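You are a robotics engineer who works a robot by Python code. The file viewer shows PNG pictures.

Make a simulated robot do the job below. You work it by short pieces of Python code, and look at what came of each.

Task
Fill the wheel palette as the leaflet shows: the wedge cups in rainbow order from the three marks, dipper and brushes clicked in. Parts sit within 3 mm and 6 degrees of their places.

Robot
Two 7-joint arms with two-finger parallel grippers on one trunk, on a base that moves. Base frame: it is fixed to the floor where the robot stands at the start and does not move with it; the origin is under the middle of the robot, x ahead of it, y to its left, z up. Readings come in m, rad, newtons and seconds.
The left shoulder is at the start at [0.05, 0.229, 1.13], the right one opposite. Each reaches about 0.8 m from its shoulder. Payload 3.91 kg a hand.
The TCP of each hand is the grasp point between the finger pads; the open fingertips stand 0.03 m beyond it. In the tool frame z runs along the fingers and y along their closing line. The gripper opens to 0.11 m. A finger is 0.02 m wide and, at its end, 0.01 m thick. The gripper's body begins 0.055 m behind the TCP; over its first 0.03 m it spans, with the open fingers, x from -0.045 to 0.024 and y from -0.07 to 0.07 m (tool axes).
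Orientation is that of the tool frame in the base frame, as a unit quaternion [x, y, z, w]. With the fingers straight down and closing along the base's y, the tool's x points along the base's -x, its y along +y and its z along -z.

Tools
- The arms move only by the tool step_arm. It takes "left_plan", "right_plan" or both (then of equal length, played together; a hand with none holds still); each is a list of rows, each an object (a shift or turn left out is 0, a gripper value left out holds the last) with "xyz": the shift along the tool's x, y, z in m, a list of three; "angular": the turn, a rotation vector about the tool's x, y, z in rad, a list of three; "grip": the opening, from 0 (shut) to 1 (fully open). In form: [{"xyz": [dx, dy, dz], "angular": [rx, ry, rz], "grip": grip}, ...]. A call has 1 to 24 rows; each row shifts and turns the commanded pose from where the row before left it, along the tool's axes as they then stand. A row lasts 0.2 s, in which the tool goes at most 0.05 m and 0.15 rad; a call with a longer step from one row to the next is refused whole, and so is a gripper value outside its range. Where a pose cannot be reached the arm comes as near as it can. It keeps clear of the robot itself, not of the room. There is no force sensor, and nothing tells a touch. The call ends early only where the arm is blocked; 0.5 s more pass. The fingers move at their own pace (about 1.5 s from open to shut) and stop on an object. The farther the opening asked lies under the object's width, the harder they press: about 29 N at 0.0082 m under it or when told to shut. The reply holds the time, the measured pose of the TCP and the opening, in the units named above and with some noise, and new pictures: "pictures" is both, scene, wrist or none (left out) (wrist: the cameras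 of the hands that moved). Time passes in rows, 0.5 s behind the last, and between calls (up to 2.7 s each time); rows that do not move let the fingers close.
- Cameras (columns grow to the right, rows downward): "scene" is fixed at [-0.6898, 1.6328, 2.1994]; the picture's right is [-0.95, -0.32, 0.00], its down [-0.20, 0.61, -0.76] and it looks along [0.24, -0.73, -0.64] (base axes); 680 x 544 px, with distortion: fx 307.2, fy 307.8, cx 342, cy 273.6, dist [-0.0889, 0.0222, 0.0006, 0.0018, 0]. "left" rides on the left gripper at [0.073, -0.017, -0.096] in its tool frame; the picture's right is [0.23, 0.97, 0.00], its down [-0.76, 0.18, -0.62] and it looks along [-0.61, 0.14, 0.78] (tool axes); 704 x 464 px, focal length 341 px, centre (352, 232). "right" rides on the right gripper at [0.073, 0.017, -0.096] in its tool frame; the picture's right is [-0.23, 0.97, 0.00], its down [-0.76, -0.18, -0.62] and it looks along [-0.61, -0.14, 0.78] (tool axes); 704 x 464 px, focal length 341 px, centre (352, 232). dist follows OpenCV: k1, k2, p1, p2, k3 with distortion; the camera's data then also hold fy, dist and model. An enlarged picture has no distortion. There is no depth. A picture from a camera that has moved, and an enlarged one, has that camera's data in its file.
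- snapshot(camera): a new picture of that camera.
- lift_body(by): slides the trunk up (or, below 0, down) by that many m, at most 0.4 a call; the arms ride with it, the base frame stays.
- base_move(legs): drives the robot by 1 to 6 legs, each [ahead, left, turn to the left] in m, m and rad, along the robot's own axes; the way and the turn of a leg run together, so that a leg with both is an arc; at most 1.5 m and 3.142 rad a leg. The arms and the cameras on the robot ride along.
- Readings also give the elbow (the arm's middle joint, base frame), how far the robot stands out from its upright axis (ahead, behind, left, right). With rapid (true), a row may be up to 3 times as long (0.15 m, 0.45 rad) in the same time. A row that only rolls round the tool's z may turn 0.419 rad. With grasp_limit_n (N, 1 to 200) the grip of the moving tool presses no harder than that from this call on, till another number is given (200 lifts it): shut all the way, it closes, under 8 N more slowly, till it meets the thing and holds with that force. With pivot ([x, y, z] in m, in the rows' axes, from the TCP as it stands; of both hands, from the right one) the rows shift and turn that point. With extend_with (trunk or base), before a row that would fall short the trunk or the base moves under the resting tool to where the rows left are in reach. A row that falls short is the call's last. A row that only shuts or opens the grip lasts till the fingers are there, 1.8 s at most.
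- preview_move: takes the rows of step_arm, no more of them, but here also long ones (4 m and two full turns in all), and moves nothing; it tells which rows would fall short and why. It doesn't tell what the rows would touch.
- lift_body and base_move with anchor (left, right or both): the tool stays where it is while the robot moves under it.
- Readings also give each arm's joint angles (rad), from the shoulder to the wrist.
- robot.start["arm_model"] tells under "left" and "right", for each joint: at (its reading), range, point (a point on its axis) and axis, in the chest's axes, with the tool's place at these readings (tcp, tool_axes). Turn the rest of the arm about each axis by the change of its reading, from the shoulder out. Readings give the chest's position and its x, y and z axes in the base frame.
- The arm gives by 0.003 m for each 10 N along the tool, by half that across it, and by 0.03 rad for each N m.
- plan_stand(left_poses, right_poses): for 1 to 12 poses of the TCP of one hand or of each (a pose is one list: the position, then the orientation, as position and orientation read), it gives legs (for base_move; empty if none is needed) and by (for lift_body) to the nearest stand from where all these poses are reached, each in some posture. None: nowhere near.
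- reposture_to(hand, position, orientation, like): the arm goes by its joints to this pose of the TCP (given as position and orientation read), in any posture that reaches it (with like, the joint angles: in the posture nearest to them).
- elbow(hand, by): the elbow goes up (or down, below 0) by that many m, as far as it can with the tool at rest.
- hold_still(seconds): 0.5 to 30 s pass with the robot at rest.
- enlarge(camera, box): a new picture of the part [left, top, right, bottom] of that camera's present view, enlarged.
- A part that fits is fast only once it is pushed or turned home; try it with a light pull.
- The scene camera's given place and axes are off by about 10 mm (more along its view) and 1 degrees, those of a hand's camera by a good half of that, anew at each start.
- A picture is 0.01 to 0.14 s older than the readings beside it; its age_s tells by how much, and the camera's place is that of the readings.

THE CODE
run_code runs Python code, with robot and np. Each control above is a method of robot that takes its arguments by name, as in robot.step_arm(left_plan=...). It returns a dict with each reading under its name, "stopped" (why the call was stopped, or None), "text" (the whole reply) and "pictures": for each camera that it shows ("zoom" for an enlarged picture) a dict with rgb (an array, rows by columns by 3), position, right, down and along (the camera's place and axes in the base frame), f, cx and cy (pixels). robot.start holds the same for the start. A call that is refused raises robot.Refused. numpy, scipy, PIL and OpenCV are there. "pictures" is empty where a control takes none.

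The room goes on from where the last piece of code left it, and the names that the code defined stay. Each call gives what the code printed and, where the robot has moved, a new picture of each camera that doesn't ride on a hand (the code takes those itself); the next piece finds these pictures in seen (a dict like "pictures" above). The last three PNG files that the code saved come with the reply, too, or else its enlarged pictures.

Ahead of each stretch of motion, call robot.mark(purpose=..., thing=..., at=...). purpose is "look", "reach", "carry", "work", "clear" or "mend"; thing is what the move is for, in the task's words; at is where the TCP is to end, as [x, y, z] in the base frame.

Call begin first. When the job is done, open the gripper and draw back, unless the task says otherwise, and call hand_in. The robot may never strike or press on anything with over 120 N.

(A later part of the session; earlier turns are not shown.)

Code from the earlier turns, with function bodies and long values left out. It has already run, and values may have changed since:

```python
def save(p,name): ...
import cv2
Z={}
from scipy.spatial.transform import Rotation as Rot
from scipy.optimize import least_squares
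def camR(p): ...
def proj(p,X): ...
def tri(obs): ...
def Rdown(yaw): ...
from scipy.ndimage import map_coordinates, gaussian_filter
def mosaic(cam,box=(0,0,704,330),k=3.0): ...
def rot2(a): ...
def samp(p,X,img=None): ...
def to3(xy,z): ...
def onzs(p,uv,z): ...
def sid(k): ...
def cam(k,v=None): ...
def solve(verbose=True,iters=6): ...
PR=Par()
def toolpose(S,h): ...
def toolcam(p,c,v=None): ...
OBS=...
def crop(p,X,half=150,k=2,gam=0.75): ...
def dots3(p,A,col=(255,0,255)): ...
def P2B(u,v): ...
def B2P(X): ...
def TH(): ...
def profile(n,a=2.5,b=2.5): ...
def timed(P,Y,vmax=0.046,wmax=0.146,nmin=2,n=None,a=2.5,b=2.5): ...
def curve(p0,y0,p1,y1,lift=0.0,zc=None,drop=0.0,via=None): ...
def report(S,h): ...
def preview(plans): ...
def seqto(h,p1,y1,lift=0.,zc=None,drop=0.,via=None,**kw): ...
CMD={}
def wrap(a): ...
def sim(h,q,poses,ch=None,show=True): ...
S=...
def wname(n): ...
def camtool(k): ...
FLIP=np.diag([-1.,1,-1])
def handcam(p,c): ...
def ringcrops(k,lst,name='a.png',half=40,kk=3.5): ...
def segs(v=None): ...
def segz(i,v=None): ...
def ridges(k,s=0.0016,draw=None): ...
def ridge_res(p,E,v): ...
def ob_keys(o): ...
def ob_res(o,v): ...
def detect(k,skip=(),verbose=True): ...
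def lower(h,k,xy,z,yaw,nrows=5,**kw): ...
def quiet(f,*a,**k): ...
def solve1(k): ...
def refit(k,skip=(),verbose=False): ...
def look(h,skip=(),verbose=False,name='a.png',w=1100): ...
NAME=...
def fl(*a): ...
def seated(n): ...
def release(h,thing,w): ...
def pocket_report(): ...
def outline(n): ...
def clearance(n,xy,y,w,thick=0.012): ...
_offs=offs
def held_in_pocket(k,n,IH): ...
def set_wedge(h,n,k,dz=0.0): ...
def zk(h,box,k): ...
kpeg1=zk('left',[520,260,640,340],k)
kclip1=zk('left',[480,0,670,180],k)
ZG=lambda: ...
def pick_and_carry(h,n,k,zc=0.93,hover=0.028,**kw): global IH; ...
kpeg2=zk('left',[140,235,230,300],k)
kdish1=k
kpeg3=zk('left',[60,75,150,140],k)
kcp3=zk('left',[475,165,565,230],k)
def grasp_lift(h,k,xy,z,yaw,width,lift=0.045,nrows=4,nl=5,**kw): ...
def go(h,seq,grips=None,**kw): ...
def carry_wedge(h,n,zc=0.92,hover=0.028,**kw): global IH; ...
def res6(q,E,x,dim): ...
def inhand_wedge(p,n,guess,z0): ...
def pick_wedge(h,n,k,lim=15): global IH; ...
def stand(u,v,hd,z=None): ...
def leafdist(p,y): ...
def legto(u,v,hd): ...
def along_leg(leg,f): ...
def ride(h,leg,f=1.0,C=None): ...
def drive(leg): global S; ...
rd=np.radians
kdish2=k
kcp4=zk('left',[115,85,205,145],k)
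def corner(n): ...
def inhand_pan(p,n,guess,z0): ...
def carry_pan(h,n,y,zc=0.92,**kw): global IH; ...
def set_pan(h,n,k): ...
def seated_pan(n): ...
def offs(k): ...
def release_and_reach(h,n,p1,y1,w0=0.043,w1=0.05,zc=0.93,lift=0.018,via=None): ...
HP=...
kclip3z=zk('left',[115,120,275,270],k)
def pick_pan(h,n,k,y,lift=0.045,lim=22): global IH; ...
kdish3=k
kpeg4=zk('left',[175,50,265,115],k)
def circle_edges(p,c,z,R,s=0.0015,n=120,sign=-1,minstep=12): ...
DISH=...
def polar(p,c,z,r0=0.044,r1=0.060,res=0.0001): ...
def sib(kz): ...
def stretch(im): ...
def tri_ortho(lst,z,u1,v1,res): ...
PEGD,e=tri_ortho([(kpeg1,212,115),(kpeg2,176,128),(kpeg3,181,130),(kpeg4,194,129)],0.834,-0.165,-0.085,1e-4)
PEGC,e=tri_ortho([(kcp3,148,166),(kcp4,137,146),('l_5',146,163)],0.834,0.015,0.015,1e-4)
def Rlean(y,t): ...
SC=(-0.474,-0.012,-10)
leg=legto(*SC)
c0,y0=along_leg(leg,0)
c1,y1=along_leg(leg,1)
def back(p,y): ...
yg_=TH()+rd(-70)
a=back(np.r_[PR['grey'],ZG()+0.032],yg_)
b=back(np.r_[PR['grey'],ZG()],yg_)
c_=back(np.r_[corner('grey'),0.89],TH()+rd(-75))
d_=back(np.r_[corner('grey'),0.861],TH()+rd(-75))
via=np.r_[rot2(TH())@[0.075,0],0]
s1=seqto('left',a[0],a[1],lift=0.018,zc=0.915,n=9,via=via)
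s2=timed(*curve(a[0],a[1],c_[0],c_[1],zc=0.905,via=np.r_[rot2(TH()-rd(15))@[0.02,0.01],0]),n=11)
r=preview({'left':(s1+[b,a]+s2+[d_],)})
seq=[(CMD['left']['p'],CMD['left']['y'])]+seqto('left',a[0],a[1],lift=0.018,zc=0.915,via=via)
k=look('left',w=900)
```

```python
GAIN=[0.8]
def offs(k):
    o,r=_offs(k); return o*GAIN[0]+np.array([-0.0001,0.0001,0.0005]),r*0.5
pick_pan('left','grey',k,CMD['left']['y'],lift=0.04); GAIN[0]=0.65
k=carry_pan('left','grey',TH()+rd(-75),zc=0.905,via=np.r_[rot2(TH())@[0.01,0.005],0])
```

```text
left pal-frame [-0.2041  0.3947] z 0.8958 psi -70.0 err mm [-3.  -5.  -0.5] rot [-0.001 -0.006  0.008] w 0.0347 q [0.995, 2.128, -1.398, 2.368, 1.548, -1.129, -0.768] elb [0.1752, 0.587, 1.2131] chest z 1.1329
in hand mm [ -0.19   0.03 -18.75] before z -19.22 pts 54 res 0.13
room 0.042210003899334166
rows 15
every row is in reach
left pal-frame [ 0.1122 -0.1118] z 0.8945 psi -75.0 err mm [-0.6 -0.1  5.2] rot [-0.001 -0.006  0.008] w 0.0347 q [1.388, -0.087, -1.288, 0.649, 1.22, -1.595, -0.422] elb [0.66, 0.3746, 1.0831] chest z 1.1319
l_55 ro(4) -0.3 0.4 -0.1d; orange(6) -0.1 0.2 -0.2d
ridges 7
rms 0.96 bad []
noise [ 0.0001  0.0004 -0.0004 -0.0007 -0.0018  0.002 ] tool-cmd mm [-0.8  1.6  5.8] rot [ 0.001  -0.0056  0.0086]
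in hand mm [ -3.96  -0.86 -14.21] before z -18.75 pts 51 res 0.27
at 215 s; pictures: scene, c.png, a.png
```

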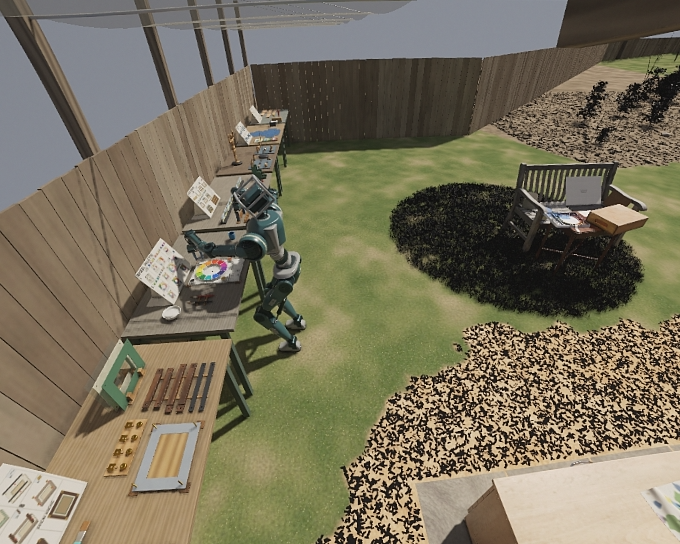

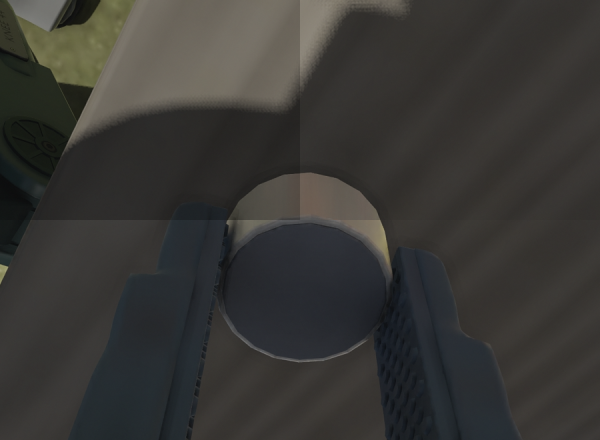

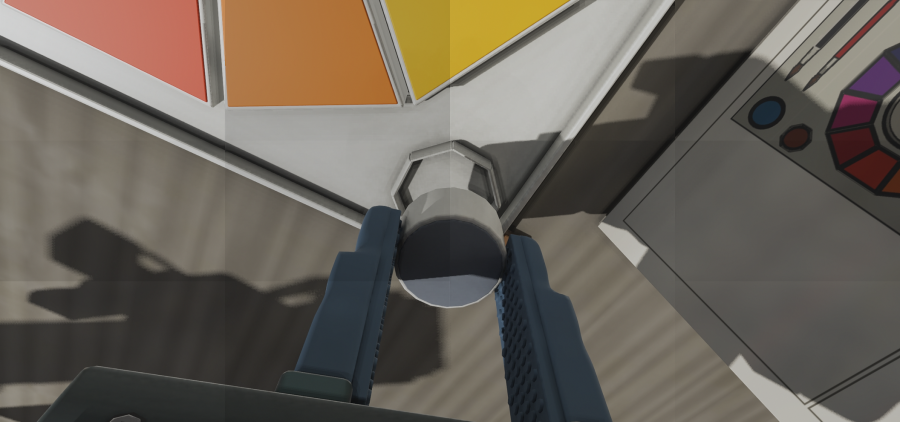

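```python
def resync(h,k,gp=0.8,gr=0.75):
    t,R=camtool(k); t2,R2=toolpose(Z[k]['S'],h); C=CMD[h]
    r=0.6*(R*C['R'].inv()).as_rotvec()+0.4*(R2*C['R'].inv()).as_rotvec(); o=t-C['p']
    CMD[h]={'p':C['p']+gp*o,'y':C['y']+gr*r[2],'R':Rot.from_rotvec(gr*r)*C['R']}; Z[k]['CMD']=dict(CMD[h]); Z[k]['synced']=True
    print('resync',(gp*o*1e3).round(1),(gr*r).round(4))
def offs(k):
    h='left' if k[0]=='l' else 'right'
    if not Z[k].get('synced'): resync(h,k)
    return np.array([0,0,0.0004]),np.zeros(3)
q=handcam(Z[k],'l'); I0=np.array([-0.00019,0.00003,-0.01875])
im=crop(q,I0,170,2.5); a=np.linspace(0,2*np.pi,40); U=np.c_[np.cos(a),np.sin(a)]
dots3(im,to3(I0[:2]+PR['rp'][0]*U,I0[2]),(255,0,0)); dots3(im,to3(I0[:2]+0.0175*U,I0[2]-0.0193),(0,255,0)); save(im,'a.png')
```

```text
at 215 s; pictures: a.png
```

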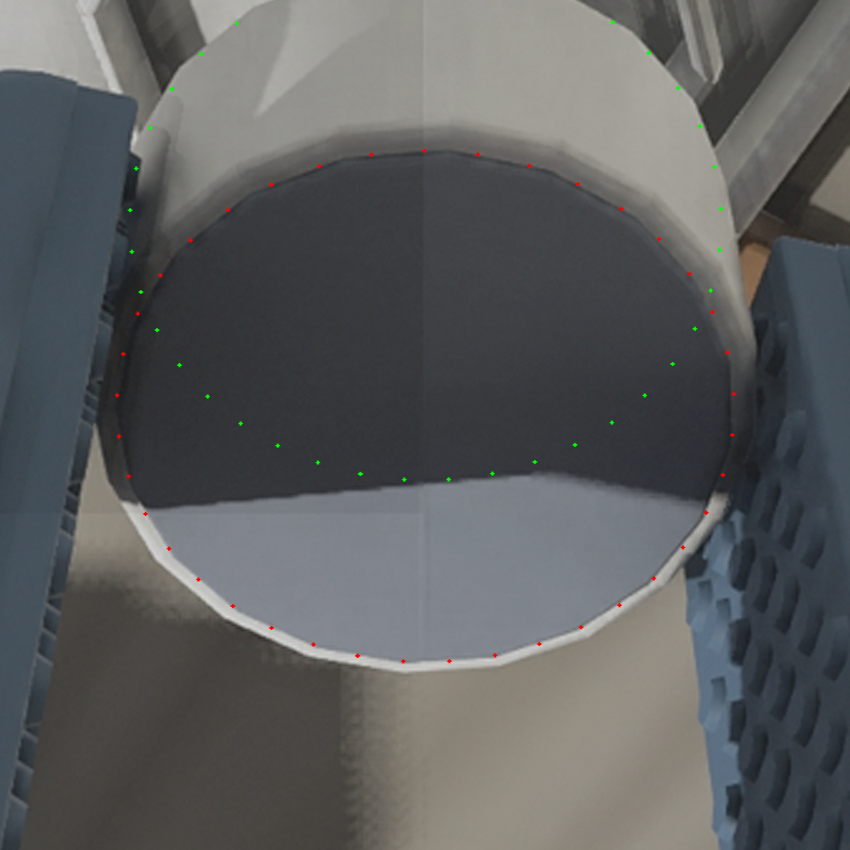

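```python
IH=I0.copy(); n='grey'; h='left'
resync(h,k,gp=0.88)
y=CMD[h]['y']; lower(h,k,corner(n)-rot2(y)@IH[:2],PR['ZW'][0]-IH[2]-0.0003,y)
k=look(h,name='b.png',w=900); t,R=camtool(k); X=t+R.as_matrix()@FLIP@IH; print('pan - pocket mm',(rot2(TH()).T@(X[:2]-corner(n))*1e3).round(2),(X[2]-PR['ZP'][0])*1e3)
```

```text
resync [-0.7  1.4  5.1] [ 0.0002 -0.0044  0.0063]
offset [0.  0.  0.4] [0. 0. 0.] shift [ -0.1  -1.8 -33.8]
left pal-frame [ 0.1125 -0.1138] z 0.8617 psi -74.6 err mm [ 1.3 -1.5  1.1] rot [-0.001 -0.002  0.004] w 0.0347 q [1.34, -0.119, -1.299, 0.581, 1.196, -1.538, -0.454] elb [0.6572, 0.3695, 1.0707] chest z 1.132
l_56 orange(6) 0.3 -1.1 -0.1d
ridges 3
rms 0.96 bad []
noise [ 0.0006 -0.0007 -0.0005 -0.0008 -0.0012  0.0011] tool-cmd mm [-0.1  0.1  1.6] rot [ 0.0009 -0.0022  0.0036]
pan - pocket mm [0.05 0.17] 5.017402982311681
at 216 s; pictures: scene, b.png
```

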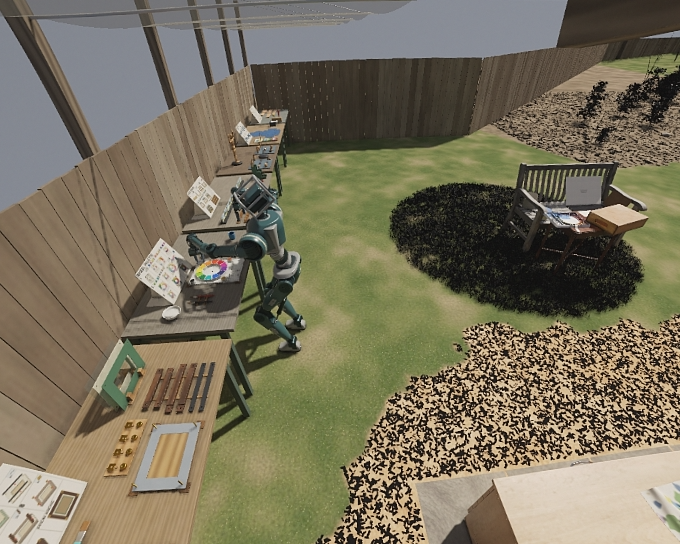

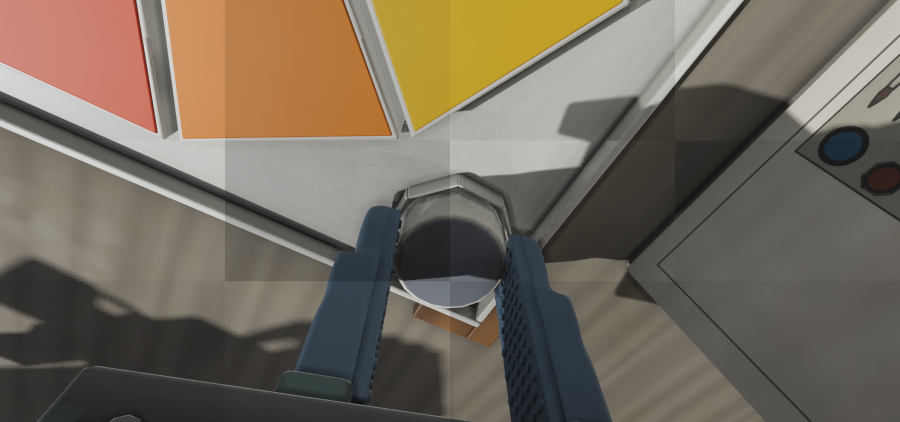

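```python
lib13=r'''
def asR(y): return y if isinstance(y,Rot) else Rdown(y)
def yawof(R): x=R.apply([-1,0,0]); return float(np.arctan2(x[1],x[0]))
def torows(h,seq,grips=None):
    p,R=CMD[h]['p'].copy(),CMD[h]['R']; rows=[]
    for i,(q,y) in enumerate(seq):
        R2=asR(y); r={'xyz':[float(x) for x in R.inv().apply(q-p)],'angular':[float(x) for x in (R.inv()*R2).as_rotvec()]}
        if np.linalg.norm(r['xyz'])<1e-9: del r['xyz']
        if np.linalg.norm(r['angular'])<1e-9: del r['angular']
        if grips and i in grips: r['grip']=float(min(1,grips[i]/0.11))
        if not r: r={'xyz':[0.,0.,0.]}
        rows.append(r); p,R=q,R2
    return rows
def play(plans,**kw):
    global S
    args={h+'_plan':torows(h,*pl) for h,pl in plans.items()}
    S=robot.step_arm(**args,**kw)
    for h,pl in plans.items():
        q,y=pl[0][-1]; R=asR(y); CMD[h]={'p':q.copy(),'y':CMD[h]['y']+wrap(yawof(R)-CMD[h]['y']) if isinstance(y,Rot) else y,'R':R}; report(S,h)
    if S['stopped']: print('STOPPED',S['stopped']); print(S['text']); raise RuntimeError('stopped')
    return S
def seqR(h,p1,R1,lift=0.,zc=None,drop=0.,via=None,p0=None,R0=None,**kw):
    p0=CMD[h]['p'] if p0 is None else p0; R0=CMD[h]['R'] if R0 is None else R0; rv=(R0.inv()*R1).as_rotvec(); a=max(np.linalg.norm(rv),1e-9)
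    return [(p,R0*Rot.from_rotvec(rv*y/a)) for p,y in timed(*curve(p0,0,p1,a,lift,zc,drop,via),**kw)]
def leafdistR(p,R,extra=None):
    H_=HP if extra is None else np.vstack([HP,extra]); X=p+asR(R).apply(H_[:,:3]); L=np.c_[(X[:,:2]-PR['pal'][:2])@rot2(TH()),X[:,2]]
    a=np.array([0.176,0.821]); b=np.array([0.33,1.088]); t=np.clip(((L[:,[0,2]]-a)@(b-a))/((b-a)@(b-a)),0,1); d1=np.linalg.norm(L[:,[0,2]]-a-t[:,None]*(b-a),axis=1)
    dv=np.maximum(0,np.maximum(L[:,1]-0.33,-0.095-L[:,1])); return (np.hypot(d1,dv)-H_[:,3]).min()
def hold(h): return (CMD[h]['p'].copy(),CMD[h]['R'])
'''
exec(lib13)
resync('left',k,gp=0.6,gr=0.5)
LEAN=rd(16.5); yd=TH()+rd(-90); RD=Rlean(yd,-LEAN); uhat=np.r_[np.cos(TH()),np.sin(TH()),0]
def dish_tcp(c,d=0.013): return np.r_[c[:2],c[2]+0.0002]-0.0555*uhat+RD.apply([0,0,d-0.03])
pg=dish_tcp(DISH); print(B2P(pg),pg[2],RD.apply([0,0,1])@uhat)
robot.mark(purpose='reach',thing='mixing dish',at=fl(pg))
seq=[hold('left')]+seqR('left',pg+RD.apply([0,0,-0.03]),RD,lift=0.018,zc=0.925,via=-0.03*uhat); print('room',min(leafdistR(*s) for s in seq))
go('left',seq,{0:0.043,4:0.018}); seated_pan('grey')
k=look('left',w=1100)
```

```text
resync [-0.   0.1  0.9] [ 0.0001 -0.001   0.0018]
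[0.0952 0.4199] 0.8673357405736679 0.28401534470392265
room 0.030440912278046323
rows 16
every row is in reach
left pal-frame [0.088  0.4186] z 0.8918 psi -90.0 err mm [ 1.7 -0.6 -4.3] rot [-0.005 -0.004  0.003] w 0.0181 q [1.108, 1.36, -1.19, 1.492, 1.401, -1.211, -1.26] elb [0.359, 0.6563, 1.1016] chest z 1.1307
l_57 
ridges 0
rms 0.96 bad []
noise [0. 0. 0. 0. 0. 0.] tool-cmd mm [ 1.   1.1 -3.8] rot [-0.0041 -0.0033  0.0009]
at 220 s; pictures: scene, a.png
```

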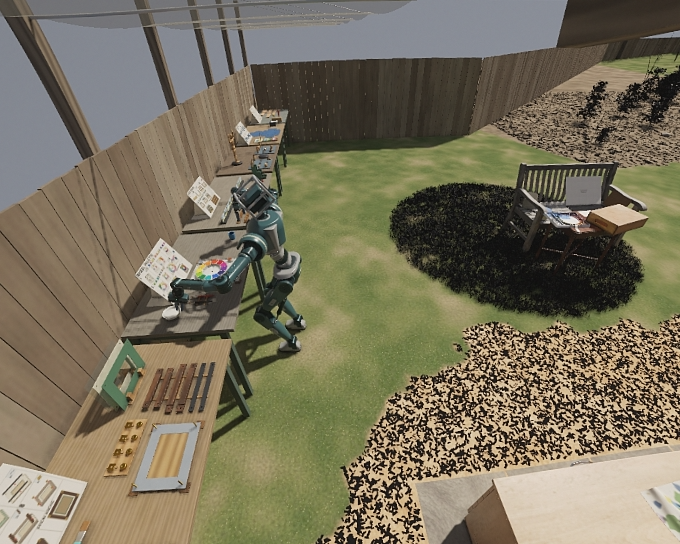

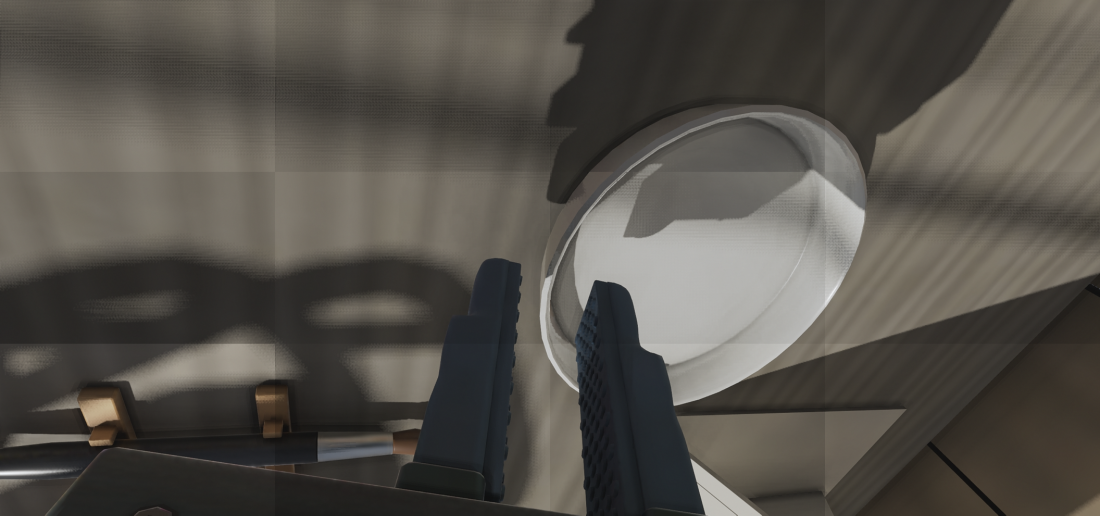

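```python
_ok3,_or3=ob_keys,ob_res
def ob_keys(o):
    if o[1]=='circ': return ['D'+o[0][0],sid(o[0]),o[2]]
    return _ok3(o)
def ob_res(o,v):
    if o[1]=='circ': x=v[o[2]]; return (np.linalg.norm(onzs(cam(o[0],v),o[3],x[2])-x[:2],axis=1)-x[3])/0.00025
    return _or3(o,v)
PR.add('dish',DISH)
def add_circ(kk,key,ss=(0.002,0.001,0.0006),minstep=20,nmax=24):
    for s in ss:
        OBS[:]=[o for o in OBS if not(o[0]==kk and o[2]==key)]; x=PR[key]
        E=circle_edges(cam(kk),x[:2],x[2],x[3],s=s,minstep=minstep)
        if len(E)<10: return
        E=E[np.linspace(0,len(E)-1,min(nmax,len(E))).astype(int)]; OBS.append((kk,'circ',key,E))
        if len(ss)>1: solve1(kk)
    print(kk,(ob_res(OBS[-1],PR.v)*0.25).round(1))
for kk in ['l_1','l_2',kdish1,kdish2,kdish3,'l_46']: add_circ(kk,'dish',ss=(0.0006,))
add_circ(k,'dish'); solve(False); print(PR['dish'],DISH,PR[sid(k)])
t,R=camtool(k); print((t-CMD['left']['p'])*1e3,(R*CMD['left']['R'].inv()).as_rotvec())
q=crop(cam(k),np.r_[PR['dish'][:2],0.845],380,1.2,gam=0.9); a=np.linspace(0,2*np.pi,60); U=np.c_[np.cos(a),np.sin(a)]
dots3(q,to3(PR['dish'][:2]+PR['dish'][3]*U,PR['dish'][2]),(255,0,0)); dots3(q,to3(PR['dish'][:2]+0.0494*U,0.8353),(0,255,0)); save(q,'a.png')
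```

```text
l_1 [-0.   0.1  0.2  0.1  0.1 -0.  -0.2 -0.3  0.   0.   0.1  0.1 -0.2  0.  -0.2 -0.   0.1  0.1  0.  -0.   0.1  0.1  0.2 -0.2]
l_2 [-0.1 -0.2 -0.1 -0.2 -0.1 -0.2 -0.3 -0.2 -0.   0.  -0.1 -0.1 -0.1 -0.  -0.  -0.  -0.1  0.1 -0.1  0.   0.   0.   0.  -0.1]
l_29 [ 0.3  0.4  0.3  0.2  0.1 -0.  -0.1 -0.4  0.1  0.1  0.1  0.1  0.1  0.1  0.5 -0.   0.1  0.1  0.1  0.   0.  -0.  -0.  -0.1]
l_40 [ 0.1  0.1  0.1  0.1  0.1  0.1  0.1  0.1  0.1  0.1  0.2 -0.1 -0.   0.  -0.1 -0.1 -0.1 -0.2 -0.2 -0.2 -0.1 -0.1 -0.1 -0.2]
l_51 [-0.1 -0.1 -0.  -0.   0.  -0.1  0.  -0.   0.1  0.1  0.1  0.   0.1  0.   0.1  0.1  0.1  0.2  0.   0.  -0.   0.1  0.1  0.2]
l_46 [-0.  -0.1 -0.1 -0.  -0.1 -0.1 -0.  -0.1 -0.1 -0.1 -0.2 -0.1 -0.2 -0.1 -0.   0.1 -0.1 -0.   0.1  0.1  0.  -0.4  0.   0.1]
l_57 [ 0.2  0.2  0.1 -0.1 -0.2 -0.4  0.1  0.   0.   0.1  0.1  0.   0.   0.1  0.1  0.  -0.  -0.  -0.1 -0.1 -0.   0.1  0.1  0.1]
rms 0.94 bad [('l_38', 'ridge', 2.5), ('l_45', 'ridge', 2.6)]
[0.7648 0.7613 0.8509 0.0569] [0.7648 0.7613 0.8508 0.0569] [-0.0002  0.0003  0.0001 -0.0005  0.0007  0.    ]
[ 0.9667  0.695  -3.7965] [-0.004  -0.0026  0.0006]
at 220 s; pictures: a.png
```

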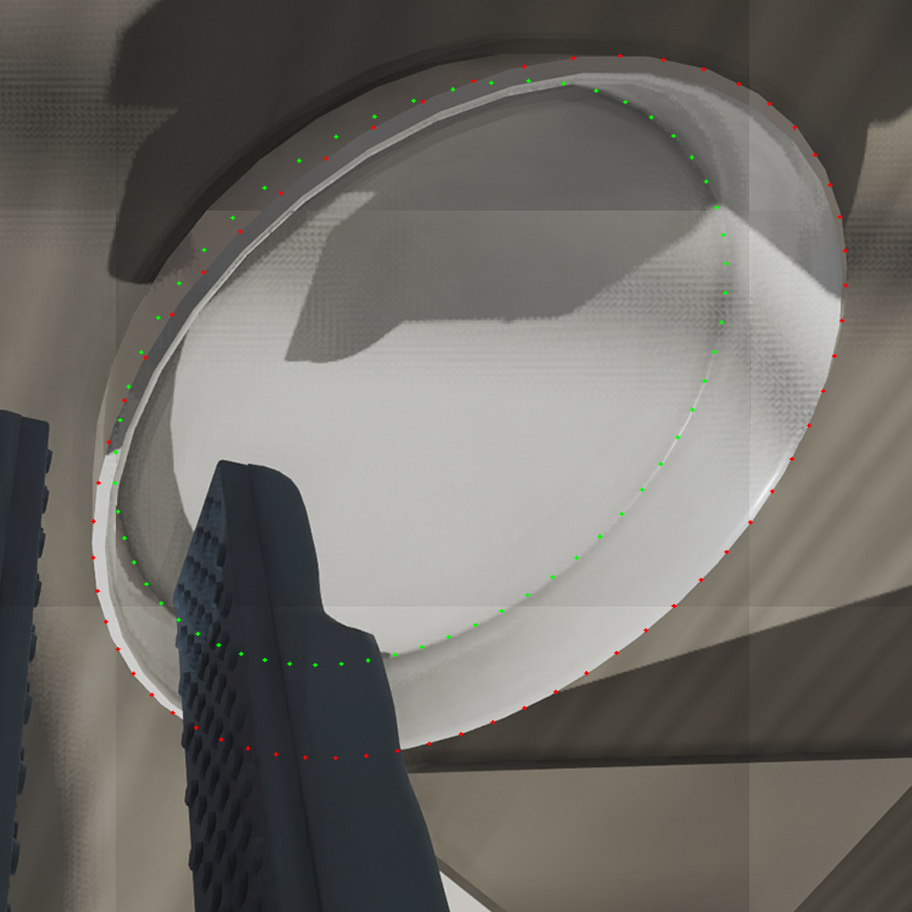

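```python
h='left'; resync(h,k,gp=0.9,gr=0.8)
pg=dish_tcp(PR['dish'],d=0.0135); p0=CMD[h]['p']; ph=pg+RD.apply([0,0,-0.022])
seq=[(ph,RD)]+[(pg+RD.apply([0,0,-d]),RD) for d in (0.013,0.006,0.0015,0,0)]; gi=len(seq); seq+=[(pg,RD)]*3
w=np.cumsum(profile(6)); seq+=[(pg+[0,0,0.042*f/w[-1]],RD) for f in w]
go(h,seq,{gi:0.0},grasp_limit_n=200)
lib14=r'''
def reframe(q,c,R):
    qq=dict(q); Rm=R.as_matrix(); qq['position']=Rm.T@(q['position']-c); qq['right'],qq['down'],qq['along']=camR(q)@Rm; return qq
def toolframe_cam(p):
    c=p['cam'][0]; q=toolcam(p,c); q['position']=q['position']-PR['F'+c]; return q
def fit_circle3(q,c,R,rad,ss=(0.003,0.0015,0.0008,0.0005),minstep=14,sig=(0.01,0.2),edges=None):
    c0,R0=c.copy(),R
    for s in ss:
        E=(edges or circle_edges)(reframe(q,c,R),np.zeros(2),0.0,rad,s=s,n=160,minstep=minstep)
        def f(x): return np.r_[(np.linalg.norm(onzs(reframe(q,c+x[:3],R*Rot.from_rotvec([x[3],x[4],0])),E,0.0),axis=1)-rad)/2e-4,(c+x[:3]-c0)/sig[0],((R0.inv()*R).as_rotvec()[:2]+x[3:])/sig[1]]
        r=least_squares(f,np.zeros(5),x_scale=[1e-3]*3+[.02]*2,loss='cauchy'); c=c+r.x[:3]; R=R*Rot.from_rotvec([r.x[3],r.x[4],0])
    sd=np.sqrt(np.diag(np.linalg.inv(r.jac.T@r.jac))); print('circle pts',len(E),'inl',int((np.abs(r.fun[:-5])<2).sum()),'sd',sd.round(4))
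    return c,R
def dish_in_hand(p,c,R,name='a.png'):
    q=toolframe_cam(p); c,R=fit_circle3(q,c,R,PR['dish'][3])
    v=crop(reframe(q,c,R),np.r_[0,0,-0.005],460,0.95,gam=0.9); a=np.linspace(0,2*np.pi,60); U=np.c_[np.cos(a),np.sin(a)]
    dots3(v,to3(PR['dish'][3]*U,0.0),(255,0,0)); dots3(v,to3(0.0494*U,-0.0156),(0,255,0)); save(v,name)
    return c,R
'''
exec(lib14)
cD0=RD.inv().apply(PR['dish'][:3]-pg); RD0=RD.inv()
p=mosaic(h)
cD,RDh=dish_in_hand(p,cD0,RD0); print('shift mm',(cD-cD0)*1e3,'tilt',(RD0.inv()*RDh).as_rotvec())
```

```text
resync [ 0.9  0.6 -3.4] [-0.0037 -0.0027  0.0013]
rows 15
every row is in reach
left pal-frame [0.0945 0.4184] z 0.9096 psi -90.0 err mm [-0.2 -1.7  0.7] rot [ 0.     0.003 -0.005] w 0.004 q [1.134, 1.344, -1.157, 1.478, 1.393, -1.272, -1.276] elb [0.3639, 0.6584, 1.0988] chest z 1.1307
circle pts 83 inl 79 sd [0.0001 0.0001 0.0002 0.0013 0.0024]
shift mm [-3.4707  2.7156  5.3365] tilt [-0.0111 -0.0024  0.    ]
at 224 s; pictures: scene, a.png
```

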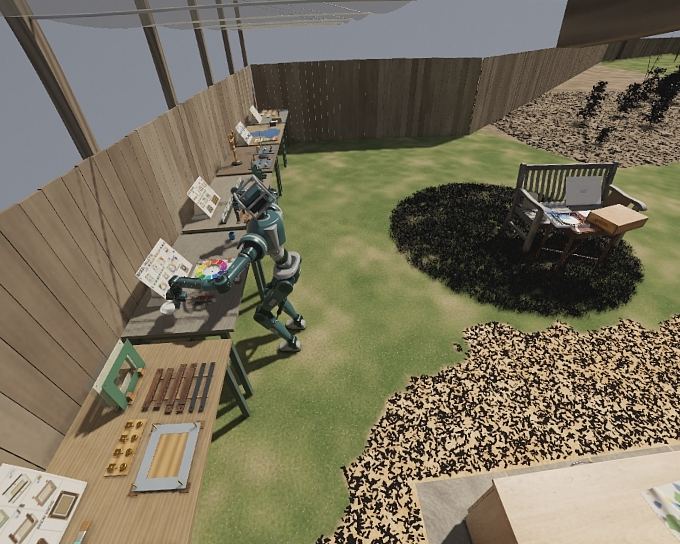

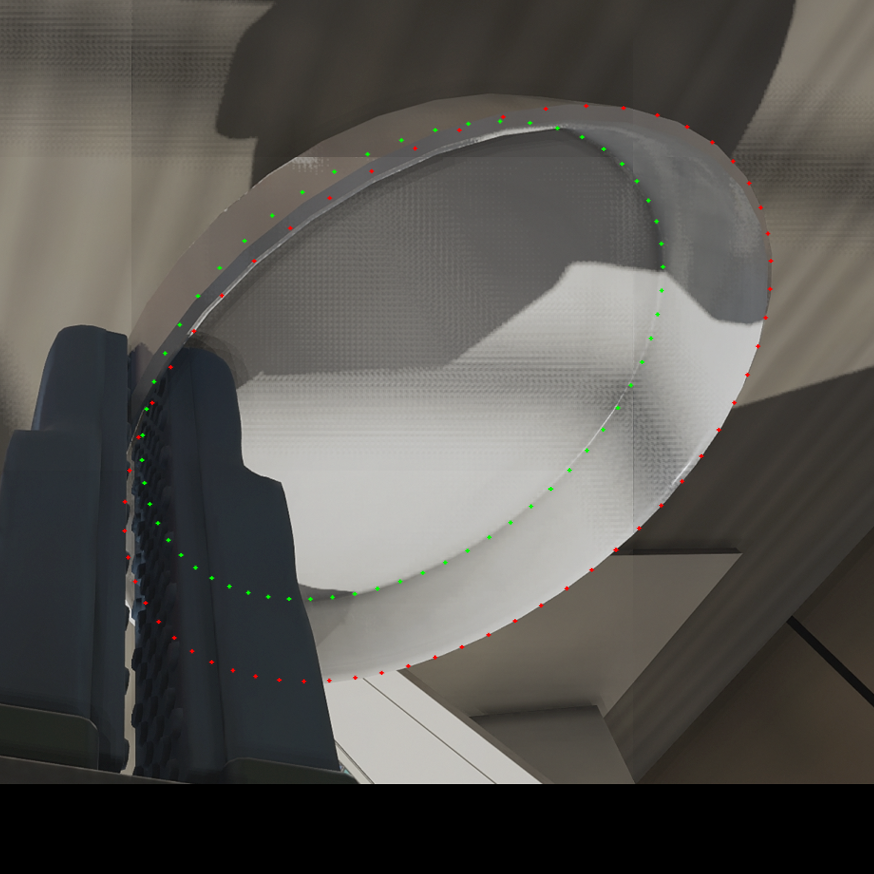

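```python
lib15=r'''
def sil_edges(q,circs,s,n=140,minstep=10,mask=None):
    out=[]; a=np.linspace(0,2*np.pi,n,endpoint=False); N=np.c_[np.cos(a),np.sin(a)]; t=np.arange(-s-.0006,s+.0006,0.00005)
    pts=[proj(q,to3(R*N,z)) for R,z in circs]; hull=cv2.convexHull(np.vstack(pts).astype(np.float32))
    for ci,(R,z) in enumerate(circs):
        C=samp(q,to3((R+t[None,:,None])*N[:,None,:],z)); g=np.linalg.norm(gaussian_filter(np.log(C.clip(0)+15),(0,2.5,0),order=(0,1,0)),axis=-1)
        for i in range(n):
            if cv2.pointPolygonTest(hull,tuple(map(float,pts[ci][i])),True)>0.3 or C[i].min()<0: continue
            j=12+g[i,12:-12].argmax()
            if j in(12,len(t)-13) or np.abs(C[i,j+8]-C[i,j-8]).max()<minstep: continue
            if mask is not None and not mask(C[i,j-8],C[i,j+8]): continue
            out.append((ci,*proj(q,to3((R+t[j])*N[i],z))[0]))
    return np.array(out)
def sil_res(q,circs,E):
    cc=np.array(circs)[E[:,0].astype(int)]; return np.linalg.norm(onzs(q,E[:,1:],cc[:,1]),axis=1)-cc[:,0]
def notfinger(a,b): return a[2]-a[0]<6 and b[2]-b[0]<6
def fit_sil(q,c,R,circs,ss=(0.003,0.0015,0.0008,0.0005),sig=(0.004,0.1),mask=notfinger):
    c0,R0=c.copy(),R
    for s in ss:
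        E=sil_edges(reframe(q,c,R),circs,s,mask=mask)
        def f(x): return np.r_[sil_res(reframe(q,c+x[:3],R*Rot.from_rotvec([x[3],x[4],0])),circs,E)/2e-4,(c+x[:3]-c0)/sig[0],((R0.inv()*R).as_rotvec()[:2]+x[3:])/sig[1]]
        r=least_squares(f,np.zeros(5),x_scale=[1e-3]*3+[.02]*2,loss='cauchy'); c=c+r.x[:3]; R=R*Rot.from_rotvec([r.x[3],r.x[4],0])
    sd=np.sqrt(np.diag(np.linalg.inv(r.jac.T@r.jac))); print('pts',np.bincount(E[:,0].astype(int)),'inl',int((np.abs(r.fun[:-5])<2).sum()),'sd',sd.round(4))
    return c,R,E
'''
exec(lib15)
circs=[(PR['dish'][3],0.0),(0.0523,-0.0163)]
for it in range(2):
    EE=[(reframe(cam(kk),PR['dish'][:3],Rot.identity()),) for kk in ['l_1','l_2',kdish1,kdish3,'l_46','l_57']]; EE=[(q,sil_edges(q,circs,0.001,mask=notfinger)) for q, in EE]
    r=least_squares(lambda x:np.concatenate([sil_res(q,[circs[0],tuple(x)],E[E[:,0]==1]) for q,E in EE])/2e-4,circs[1],x_scale=1e-3,loss='cauchy'); circs[1]=tuple(r.x); print(r.x,len(r.fun),np.median(np.abs(r.fun))*0.2)
DC_=circs
c,R,E=fit_sil(cam('l_57'),PR['dish'][:3]+[.001,.001,.001],Rot.identity(),DC_); print('check on table',(c-PR['dish'][:3])*1e3,R.as_rotvec())
def dish_in_hand(p,c,R,name='a.png'):
    q=toolframe_cam(p); c,R,E=fit_sil(q,c,R,DC_); qq=reframe(q,c,R)
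    v=crop(qq,np.r_[0,0,-0.005],460,0.95,gam=0.9); a=np.linspace(0,2*np.pi,60); U=np.c_[np.cos(a),np.sin(a)]
    dots3(v,to3(DC_[0][0]*U,0.0),(255,0,0)); dots3(v,to3(0.0494*U,-0.0156),(0,255,0)); dots3(v,to3(DC_[1][0]*U,DC_[1][1]),(0,200,255)); save(v,name)
    return c,R
cD,RDh=dish_in_hand(p,cD0,RD0); print('shift mm',(cD-cD0)*1e3,'tilt',(RD0.inv()*RDh).as_rotvec())
```

```text
[ 0.0522 -0.0167] 218 0.06300648072238291
[ 0.0522 -0.0167] 217 0.05253964259560595
pts [85 39] inl 123 sd [0.0001 0.     0.0001 0.0013 0.0015]
check on table [-0.0356  0.0209  0.0789] [-0.0006  0.0002 -0.    ]
pts [70 28] inl 98 sd [0.0001 0.0001 0.0002 0.0015 0.0018]
shift mm [-2.6701 -0.8543  1.8922] tilt [ 0.01   -0.0055 -0.    ]
at 224 s; pictures: a.png
```

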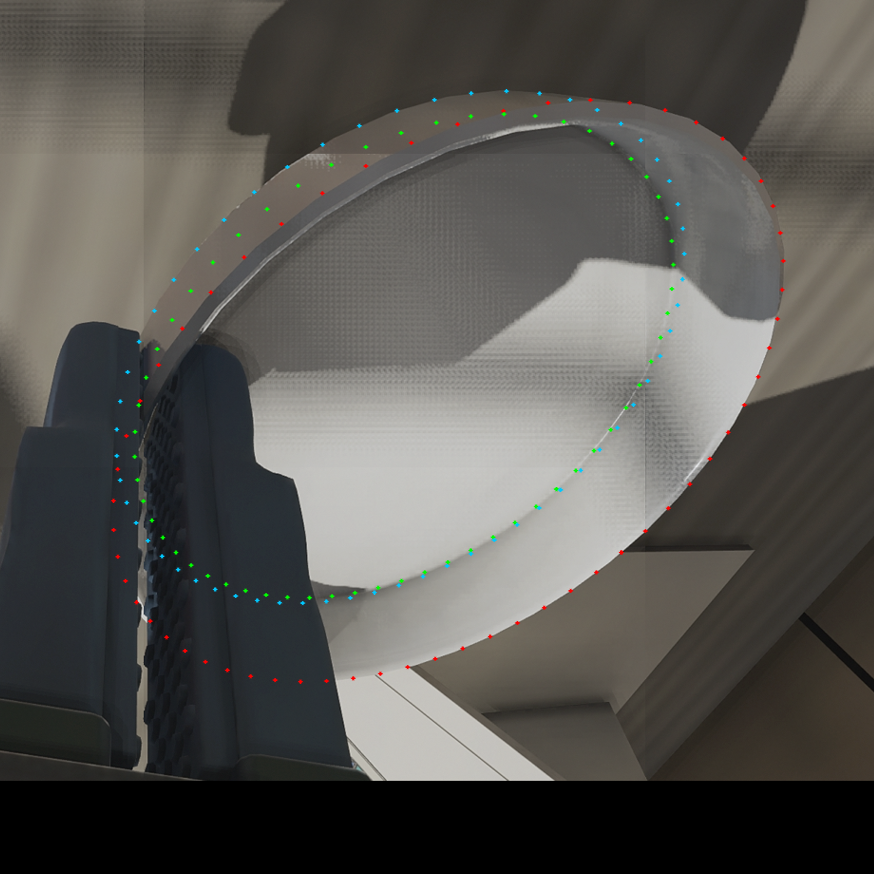

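```python
def level_tool(Rh,yaw):
    R=Rlean(yaw,-LEAN); n=(R*Rh).apply([0,0,1]); ax=np.cross(n,[0,0,1]); return Rot.from_rotvec(ax)*R
ZSEAT=PR['dish'][2]+PR['ZW'][0]-PR['ZT'][0]
RT=level_tool(RDh,yd); ctr=np.r_[P2B(*PEGC[:2]),ZSEAT]
ph=ctr+[0,0,0.0145]-RT.apply(cD)
robot.mark(purpose='carry',thing='mixing dish',at=fl(ctr-RT.apply(cD)))
seq=seqR(h,ph,RT,zc=CMD[h]['p'][2]+0.008,drop=0.022,via=-0.02*uhat,vmax=0.038,b=4)
a=np.linspace(0,2*np.pi,24); ex=np.c_[cD+RDh.apply(np.c_[0.057*np.cos(a),0.057*np.sin(a),0*a]),0*a]
print('room',min(leafdistR(*s,extra=ex) for s in seq)); print([(B2P(p_+R_.apply(cD)).round(3).tolist(),round(float((p_+R_.apply(cD))[2]-0.0318),3)) for p_,R_ in seq])
go(h,seq)
k=look(h,w=1100,name='b.png')
cD2,RDh2=dish_in_hand(Z[k],cD,RDh); print('shift mm',(cD2-cD)*1e3,'tilt',(RDh.inv()*RDh2).as_rotvec())
def dish_world(k,c,R):
    t,Rt=camtool(k); C=t+Rt.apply(c); n=(Rt*R).apply([0,0,1]); F=C-0.0318*n
    print('foot - peg mm',((B2P(F)-PEGC[:2])*1e3).round(2),'above seat %.2f'%((C[2]-ZSEAT)*1e3),'tilt deg',np.degrees(rot2(TH()).T@n[:2]).round(2)); return F,n
dish_world(k,cD2,RDh2)
```

```text
room 0.0369142738028996
[([0.15, 0.408], 0.861), ([0.138, 0.385], 0.862), ([0.122, 0.354], 0.863), ([0.106, 0.323], 0.864), ([0.091, 0.291], 0.864), ([0.077, 0.258], 0.865), ([0.064, 0.226], 0.865), ([0.052, 0.193], 0.865), ([0.04, 0.159], 0.865), ([0.03, 0.126], 0.865), ([0.02, 0.092], 0.864), ([0.012, 0.058], 0.863), ([0.005, 0.025], 0.862), ([0.0, 0.001], 0.86), ([0.0, 0.0], 0.845), ([0.0, 0.0], 0.838)]
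rows 16
every row is in reach
left pal-frame [-0.0613  0.0014] z 0.8882 psi -90.0 err mm [-1.  -2.   0.1] rot [-0.    -0.004 -0.002] w 0.004 q [1.197, 0.539, -1.381, 2.082, 1.002, -1.73, 0.051] elb [0.5709, 0.5478, 1.0357] chest z 1.1308
l_58 yellow(6) -0.6 0.8 0.1d; orange(4) -0.0 1.3 0.7d; bv(8) -0.0 0.5 0.1d; violet(8) 0.1 0.6 0.1d; rv(6) 0.1 0.9 0.0d; yg(6) -0.6 0.6 -0.1d; green(6) -0.4 0.5 -0.1d; yo(4) -0.5 0.9 -0.3d; grey(47) -3.3 1.6
ridges 7
rms 0.96 bad [('l_45', 'ridge', 2.5), ('l_58', 'orange@p', 5.3)]
noise [-0.      0.0005 -0.0003  0.0006  0.0015 -0.0007] tool-cmd mm [-3.3 -1.5  0.6] rot [-0.0002 -0.0019 -0.0033]
pts [64 28] inl 91 sd [0.0001 0.0001 0.0002 0.0016 0.0019]
shift mm [ 0.1424 -0.2752 -0.3239] tilt [ 0.0001  0.0055 -0.    ]
foot - peg mm [-4.09 -0.09] above seat 15.40 tilt deg [ 0.19 -0.07]
at 227 s; pictures: scene, b.png, a.png
```

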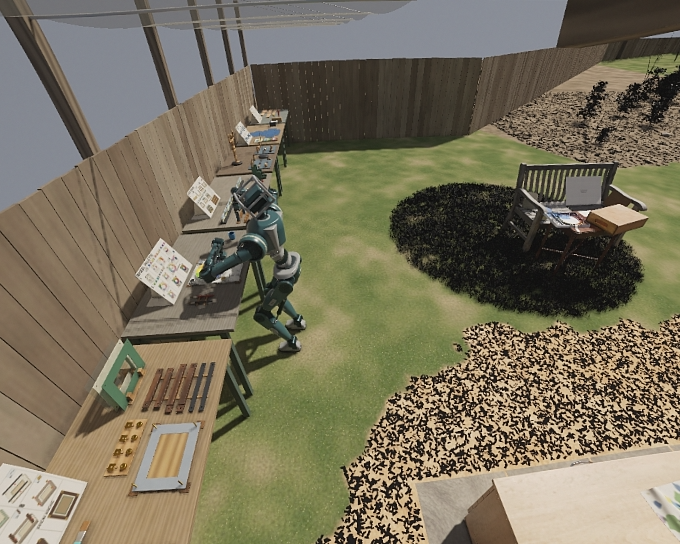

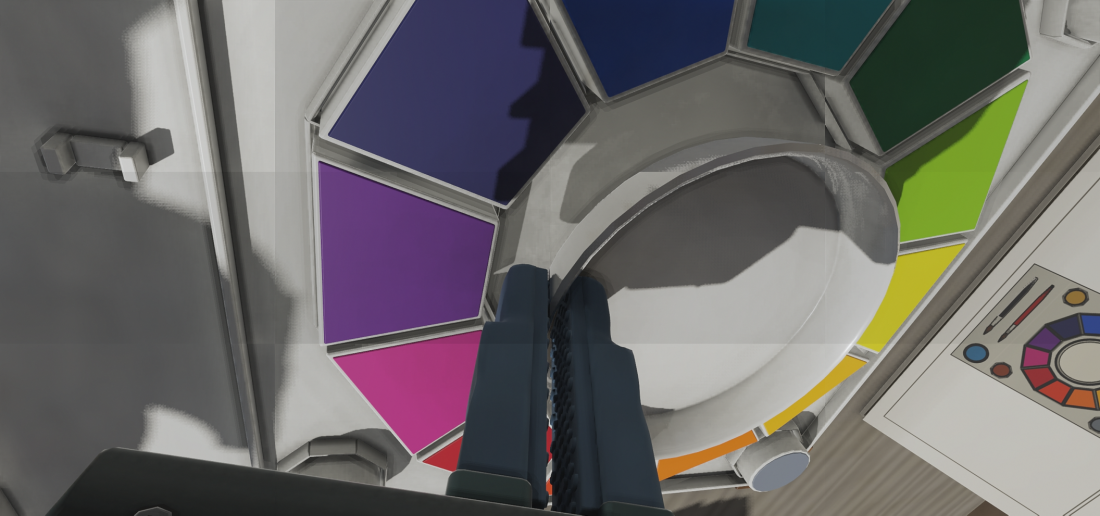

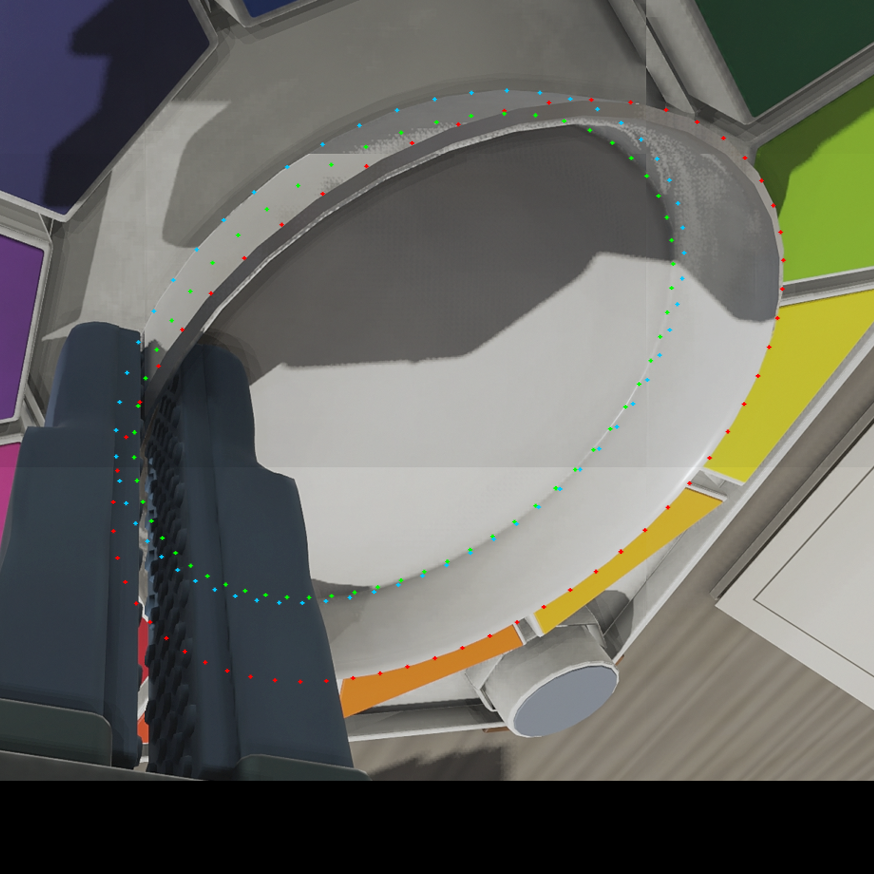

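```python
OBS[:]=[o for o in OBS if not(o[0]==k and o[2] in('orange@p','grey@p'))]; PR.v['grey@p']=corner('grey'); solve(False)
cD=(cD+cD2)/2; RDh=RDh*Rot.from_rotvec((RDh.inv()*RDh2).as_rotvec()/2)
dish_world(k,cD,RDh)
resync(h,k,gp=0.8,gr=0.6)
RT=level_tool(RDh,CMD[h]['y']); p1=ctr+[0,0,0.0108]-RT.apply(cD); p0=CMD[h]['p']
go(h,[(p0+(p1-p0)*f,RT) for f in (0.45,0.85,1.0)])
k=look(h,skip=('grey','orange'),name=None)
cD2,RDh2=dish_in_hand(Z[k],cD,RDh); print('shift mm',(cD2-cD)*1e3,'tilt',(RDh.inv()*RDh2).as_rotvec())
dish_world(k,cD2,RDh2); dish_world(k,cD,RDh)
```

```text
rms 0.94 bad [('l_38', 'ridge', 2.5), ('l_45', 'ridge', 2.6)]
foot - peg mm [-3.86 -0.16] above seat 15.27 tilt deg [0.05 0.02]
resync [-2.7 -1.2  0.4] [-0.0004 -0.0016 -0.0016]
rows 3
every row is in reach
left pal-frame [-0.0581  0.001 ] z 0.8840 psi -90.1 err mm [ 2.1 -1.2 -0.2] rot [-0.    -0.001 -0.   ] w 0.004 q [1.19, 0.541, -1.386, 2.066, 0.993, -1.714, 0.037] elb [0.5705, 0.5497, 1.0297] chest z 1.1308
l_59 yellow(6) 1.5 0.2 -0.1d; bv(8) 0.9 -0.6 0.1d; violet(8) 1.0 -0.7 0.1d; rv(6) 1.1 -0.7 0.2d; yg(6) 1.4 0.3 -0.1d; green(8) 1.3 0.1 0.2d; yo(6) 1.6 0.0 -0.2d
ridges 5
rms 0.93 bad [('l_45', 'ridge', 2.5)]
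noise [-0.0003 -0.0012 -0.0002  0.0026  0.0015 -0.0011] tool-cmd mm [-0.2  0.2 -0.6] rot [-0.0008  0.0016 -0.002 ]
pts [66 30] inl 96 sd [0.0001 0.0001 0.0002 0.0015 0.0018]
shift mm [ 0.0941 -0.1743 -0.2367] tilt [-0.0002  0.0032  0.    ]
foot - peg mm [-0.53  0.29] above seat 10.23 tilt deg [ 0.28 -0.06]
foot - peg mm [-0.2   0.16] above seat 10.05 tilt deg [0.1  0.01]
at 228 s; pictures: scene, a.png
```

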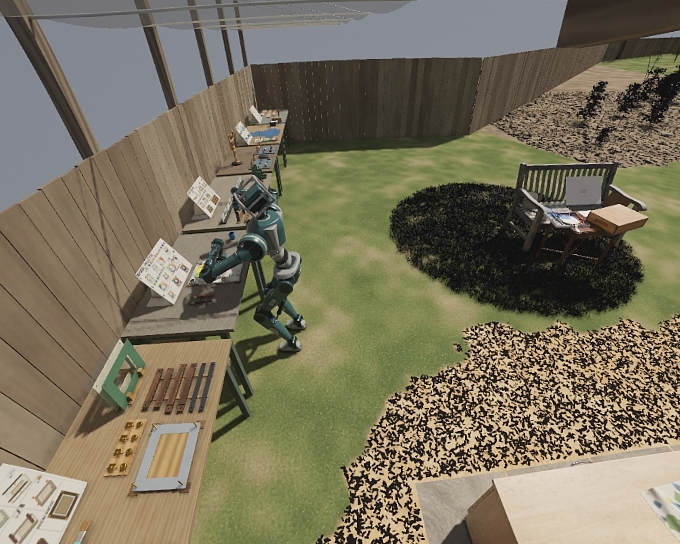

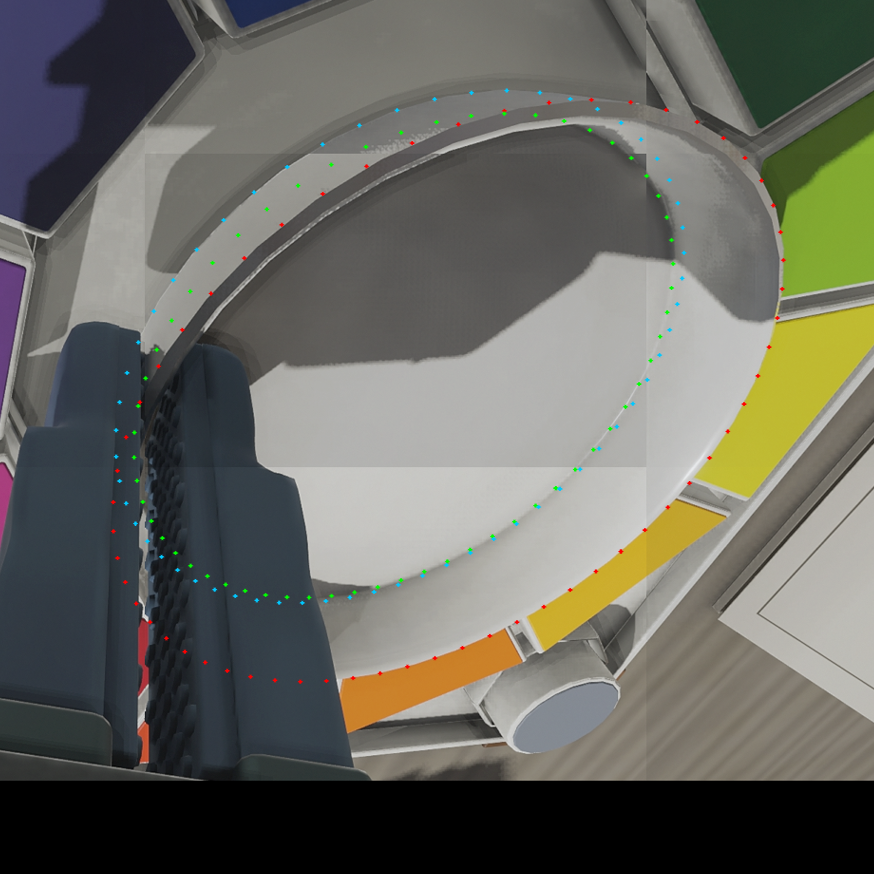

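```python
cD=(cD+cD2)/2; RDh=RDh*Rot.from_rotvec((RDh.inv()*RDh2).as_rotvec()/2)
p0=CMD[h]['p']; d=np.r_[rot2(TH())@[0.0003,-0.0002],-0.0111]
go(h,[(p0+d*f,CMD[h]['R']) for f in (0.15,0.35,0.58,0.8,0.95,1.0)])
k=look(h,skip=('grey','orange'),name=None)
cD2,RDh2=dish_in_hand(Z[k],cD,RDh); print('shift mm',(cD2-cD)*1e3,'tilt',(RDh.inv()*RDh2).as_rotvec())
dish_world(k,cD2,RDh2)
```

```text
rows 6
every row is in reach
left pal-frame [-0.0578  0.0009] z 0.8734 psi -90.1 err mm [ 2.  -1.1  0.3] rot [ 0.002 -0.005  0.   ] w 0.004 q [1.173, 0.543, -1.403, 2.061, 0.962, -1.695, 0.037] elb [0.5658, 0.5477, 1.026] chest z 1.1308
l_60 yellow(6) 1.9 2.1 0.0d; bv(8) 1.6 1.1 0.2d; violet(8) 1.8 1.2 0.2d; rv(6) 1.9 1.4 0.2d; yg(8) 1.4 1.7 0.2d; green(8) 1.3 1.5 0.2d; yo(6) 1.9 1.9 0.0d
ridges 5
rms 0.94 bad [('l_45', 'ridge', 2.5), ('l_60', 'ridge', 3.0)]
noise [-0.0013  0.0003 -0.0006  0.001   0.004  -0.0019] tool-cmd mm [0.3 0.2 0.4] rot [ 0.0005 -0.003  -0.0023]
pts [66 31] inl 97 sd [0.0001 0.0001 0.0002 0.0015 0.0018]
shift mm [ 0.1827 -0.1062 -0.4107] tilt [0.0002 0.0017 0.    ]
foot - peg mm [ 0.35 -0.01] above seat 0.75 tilt deg [ 0.   -0.04]
at 230 s; pictures: scene, a.png
```

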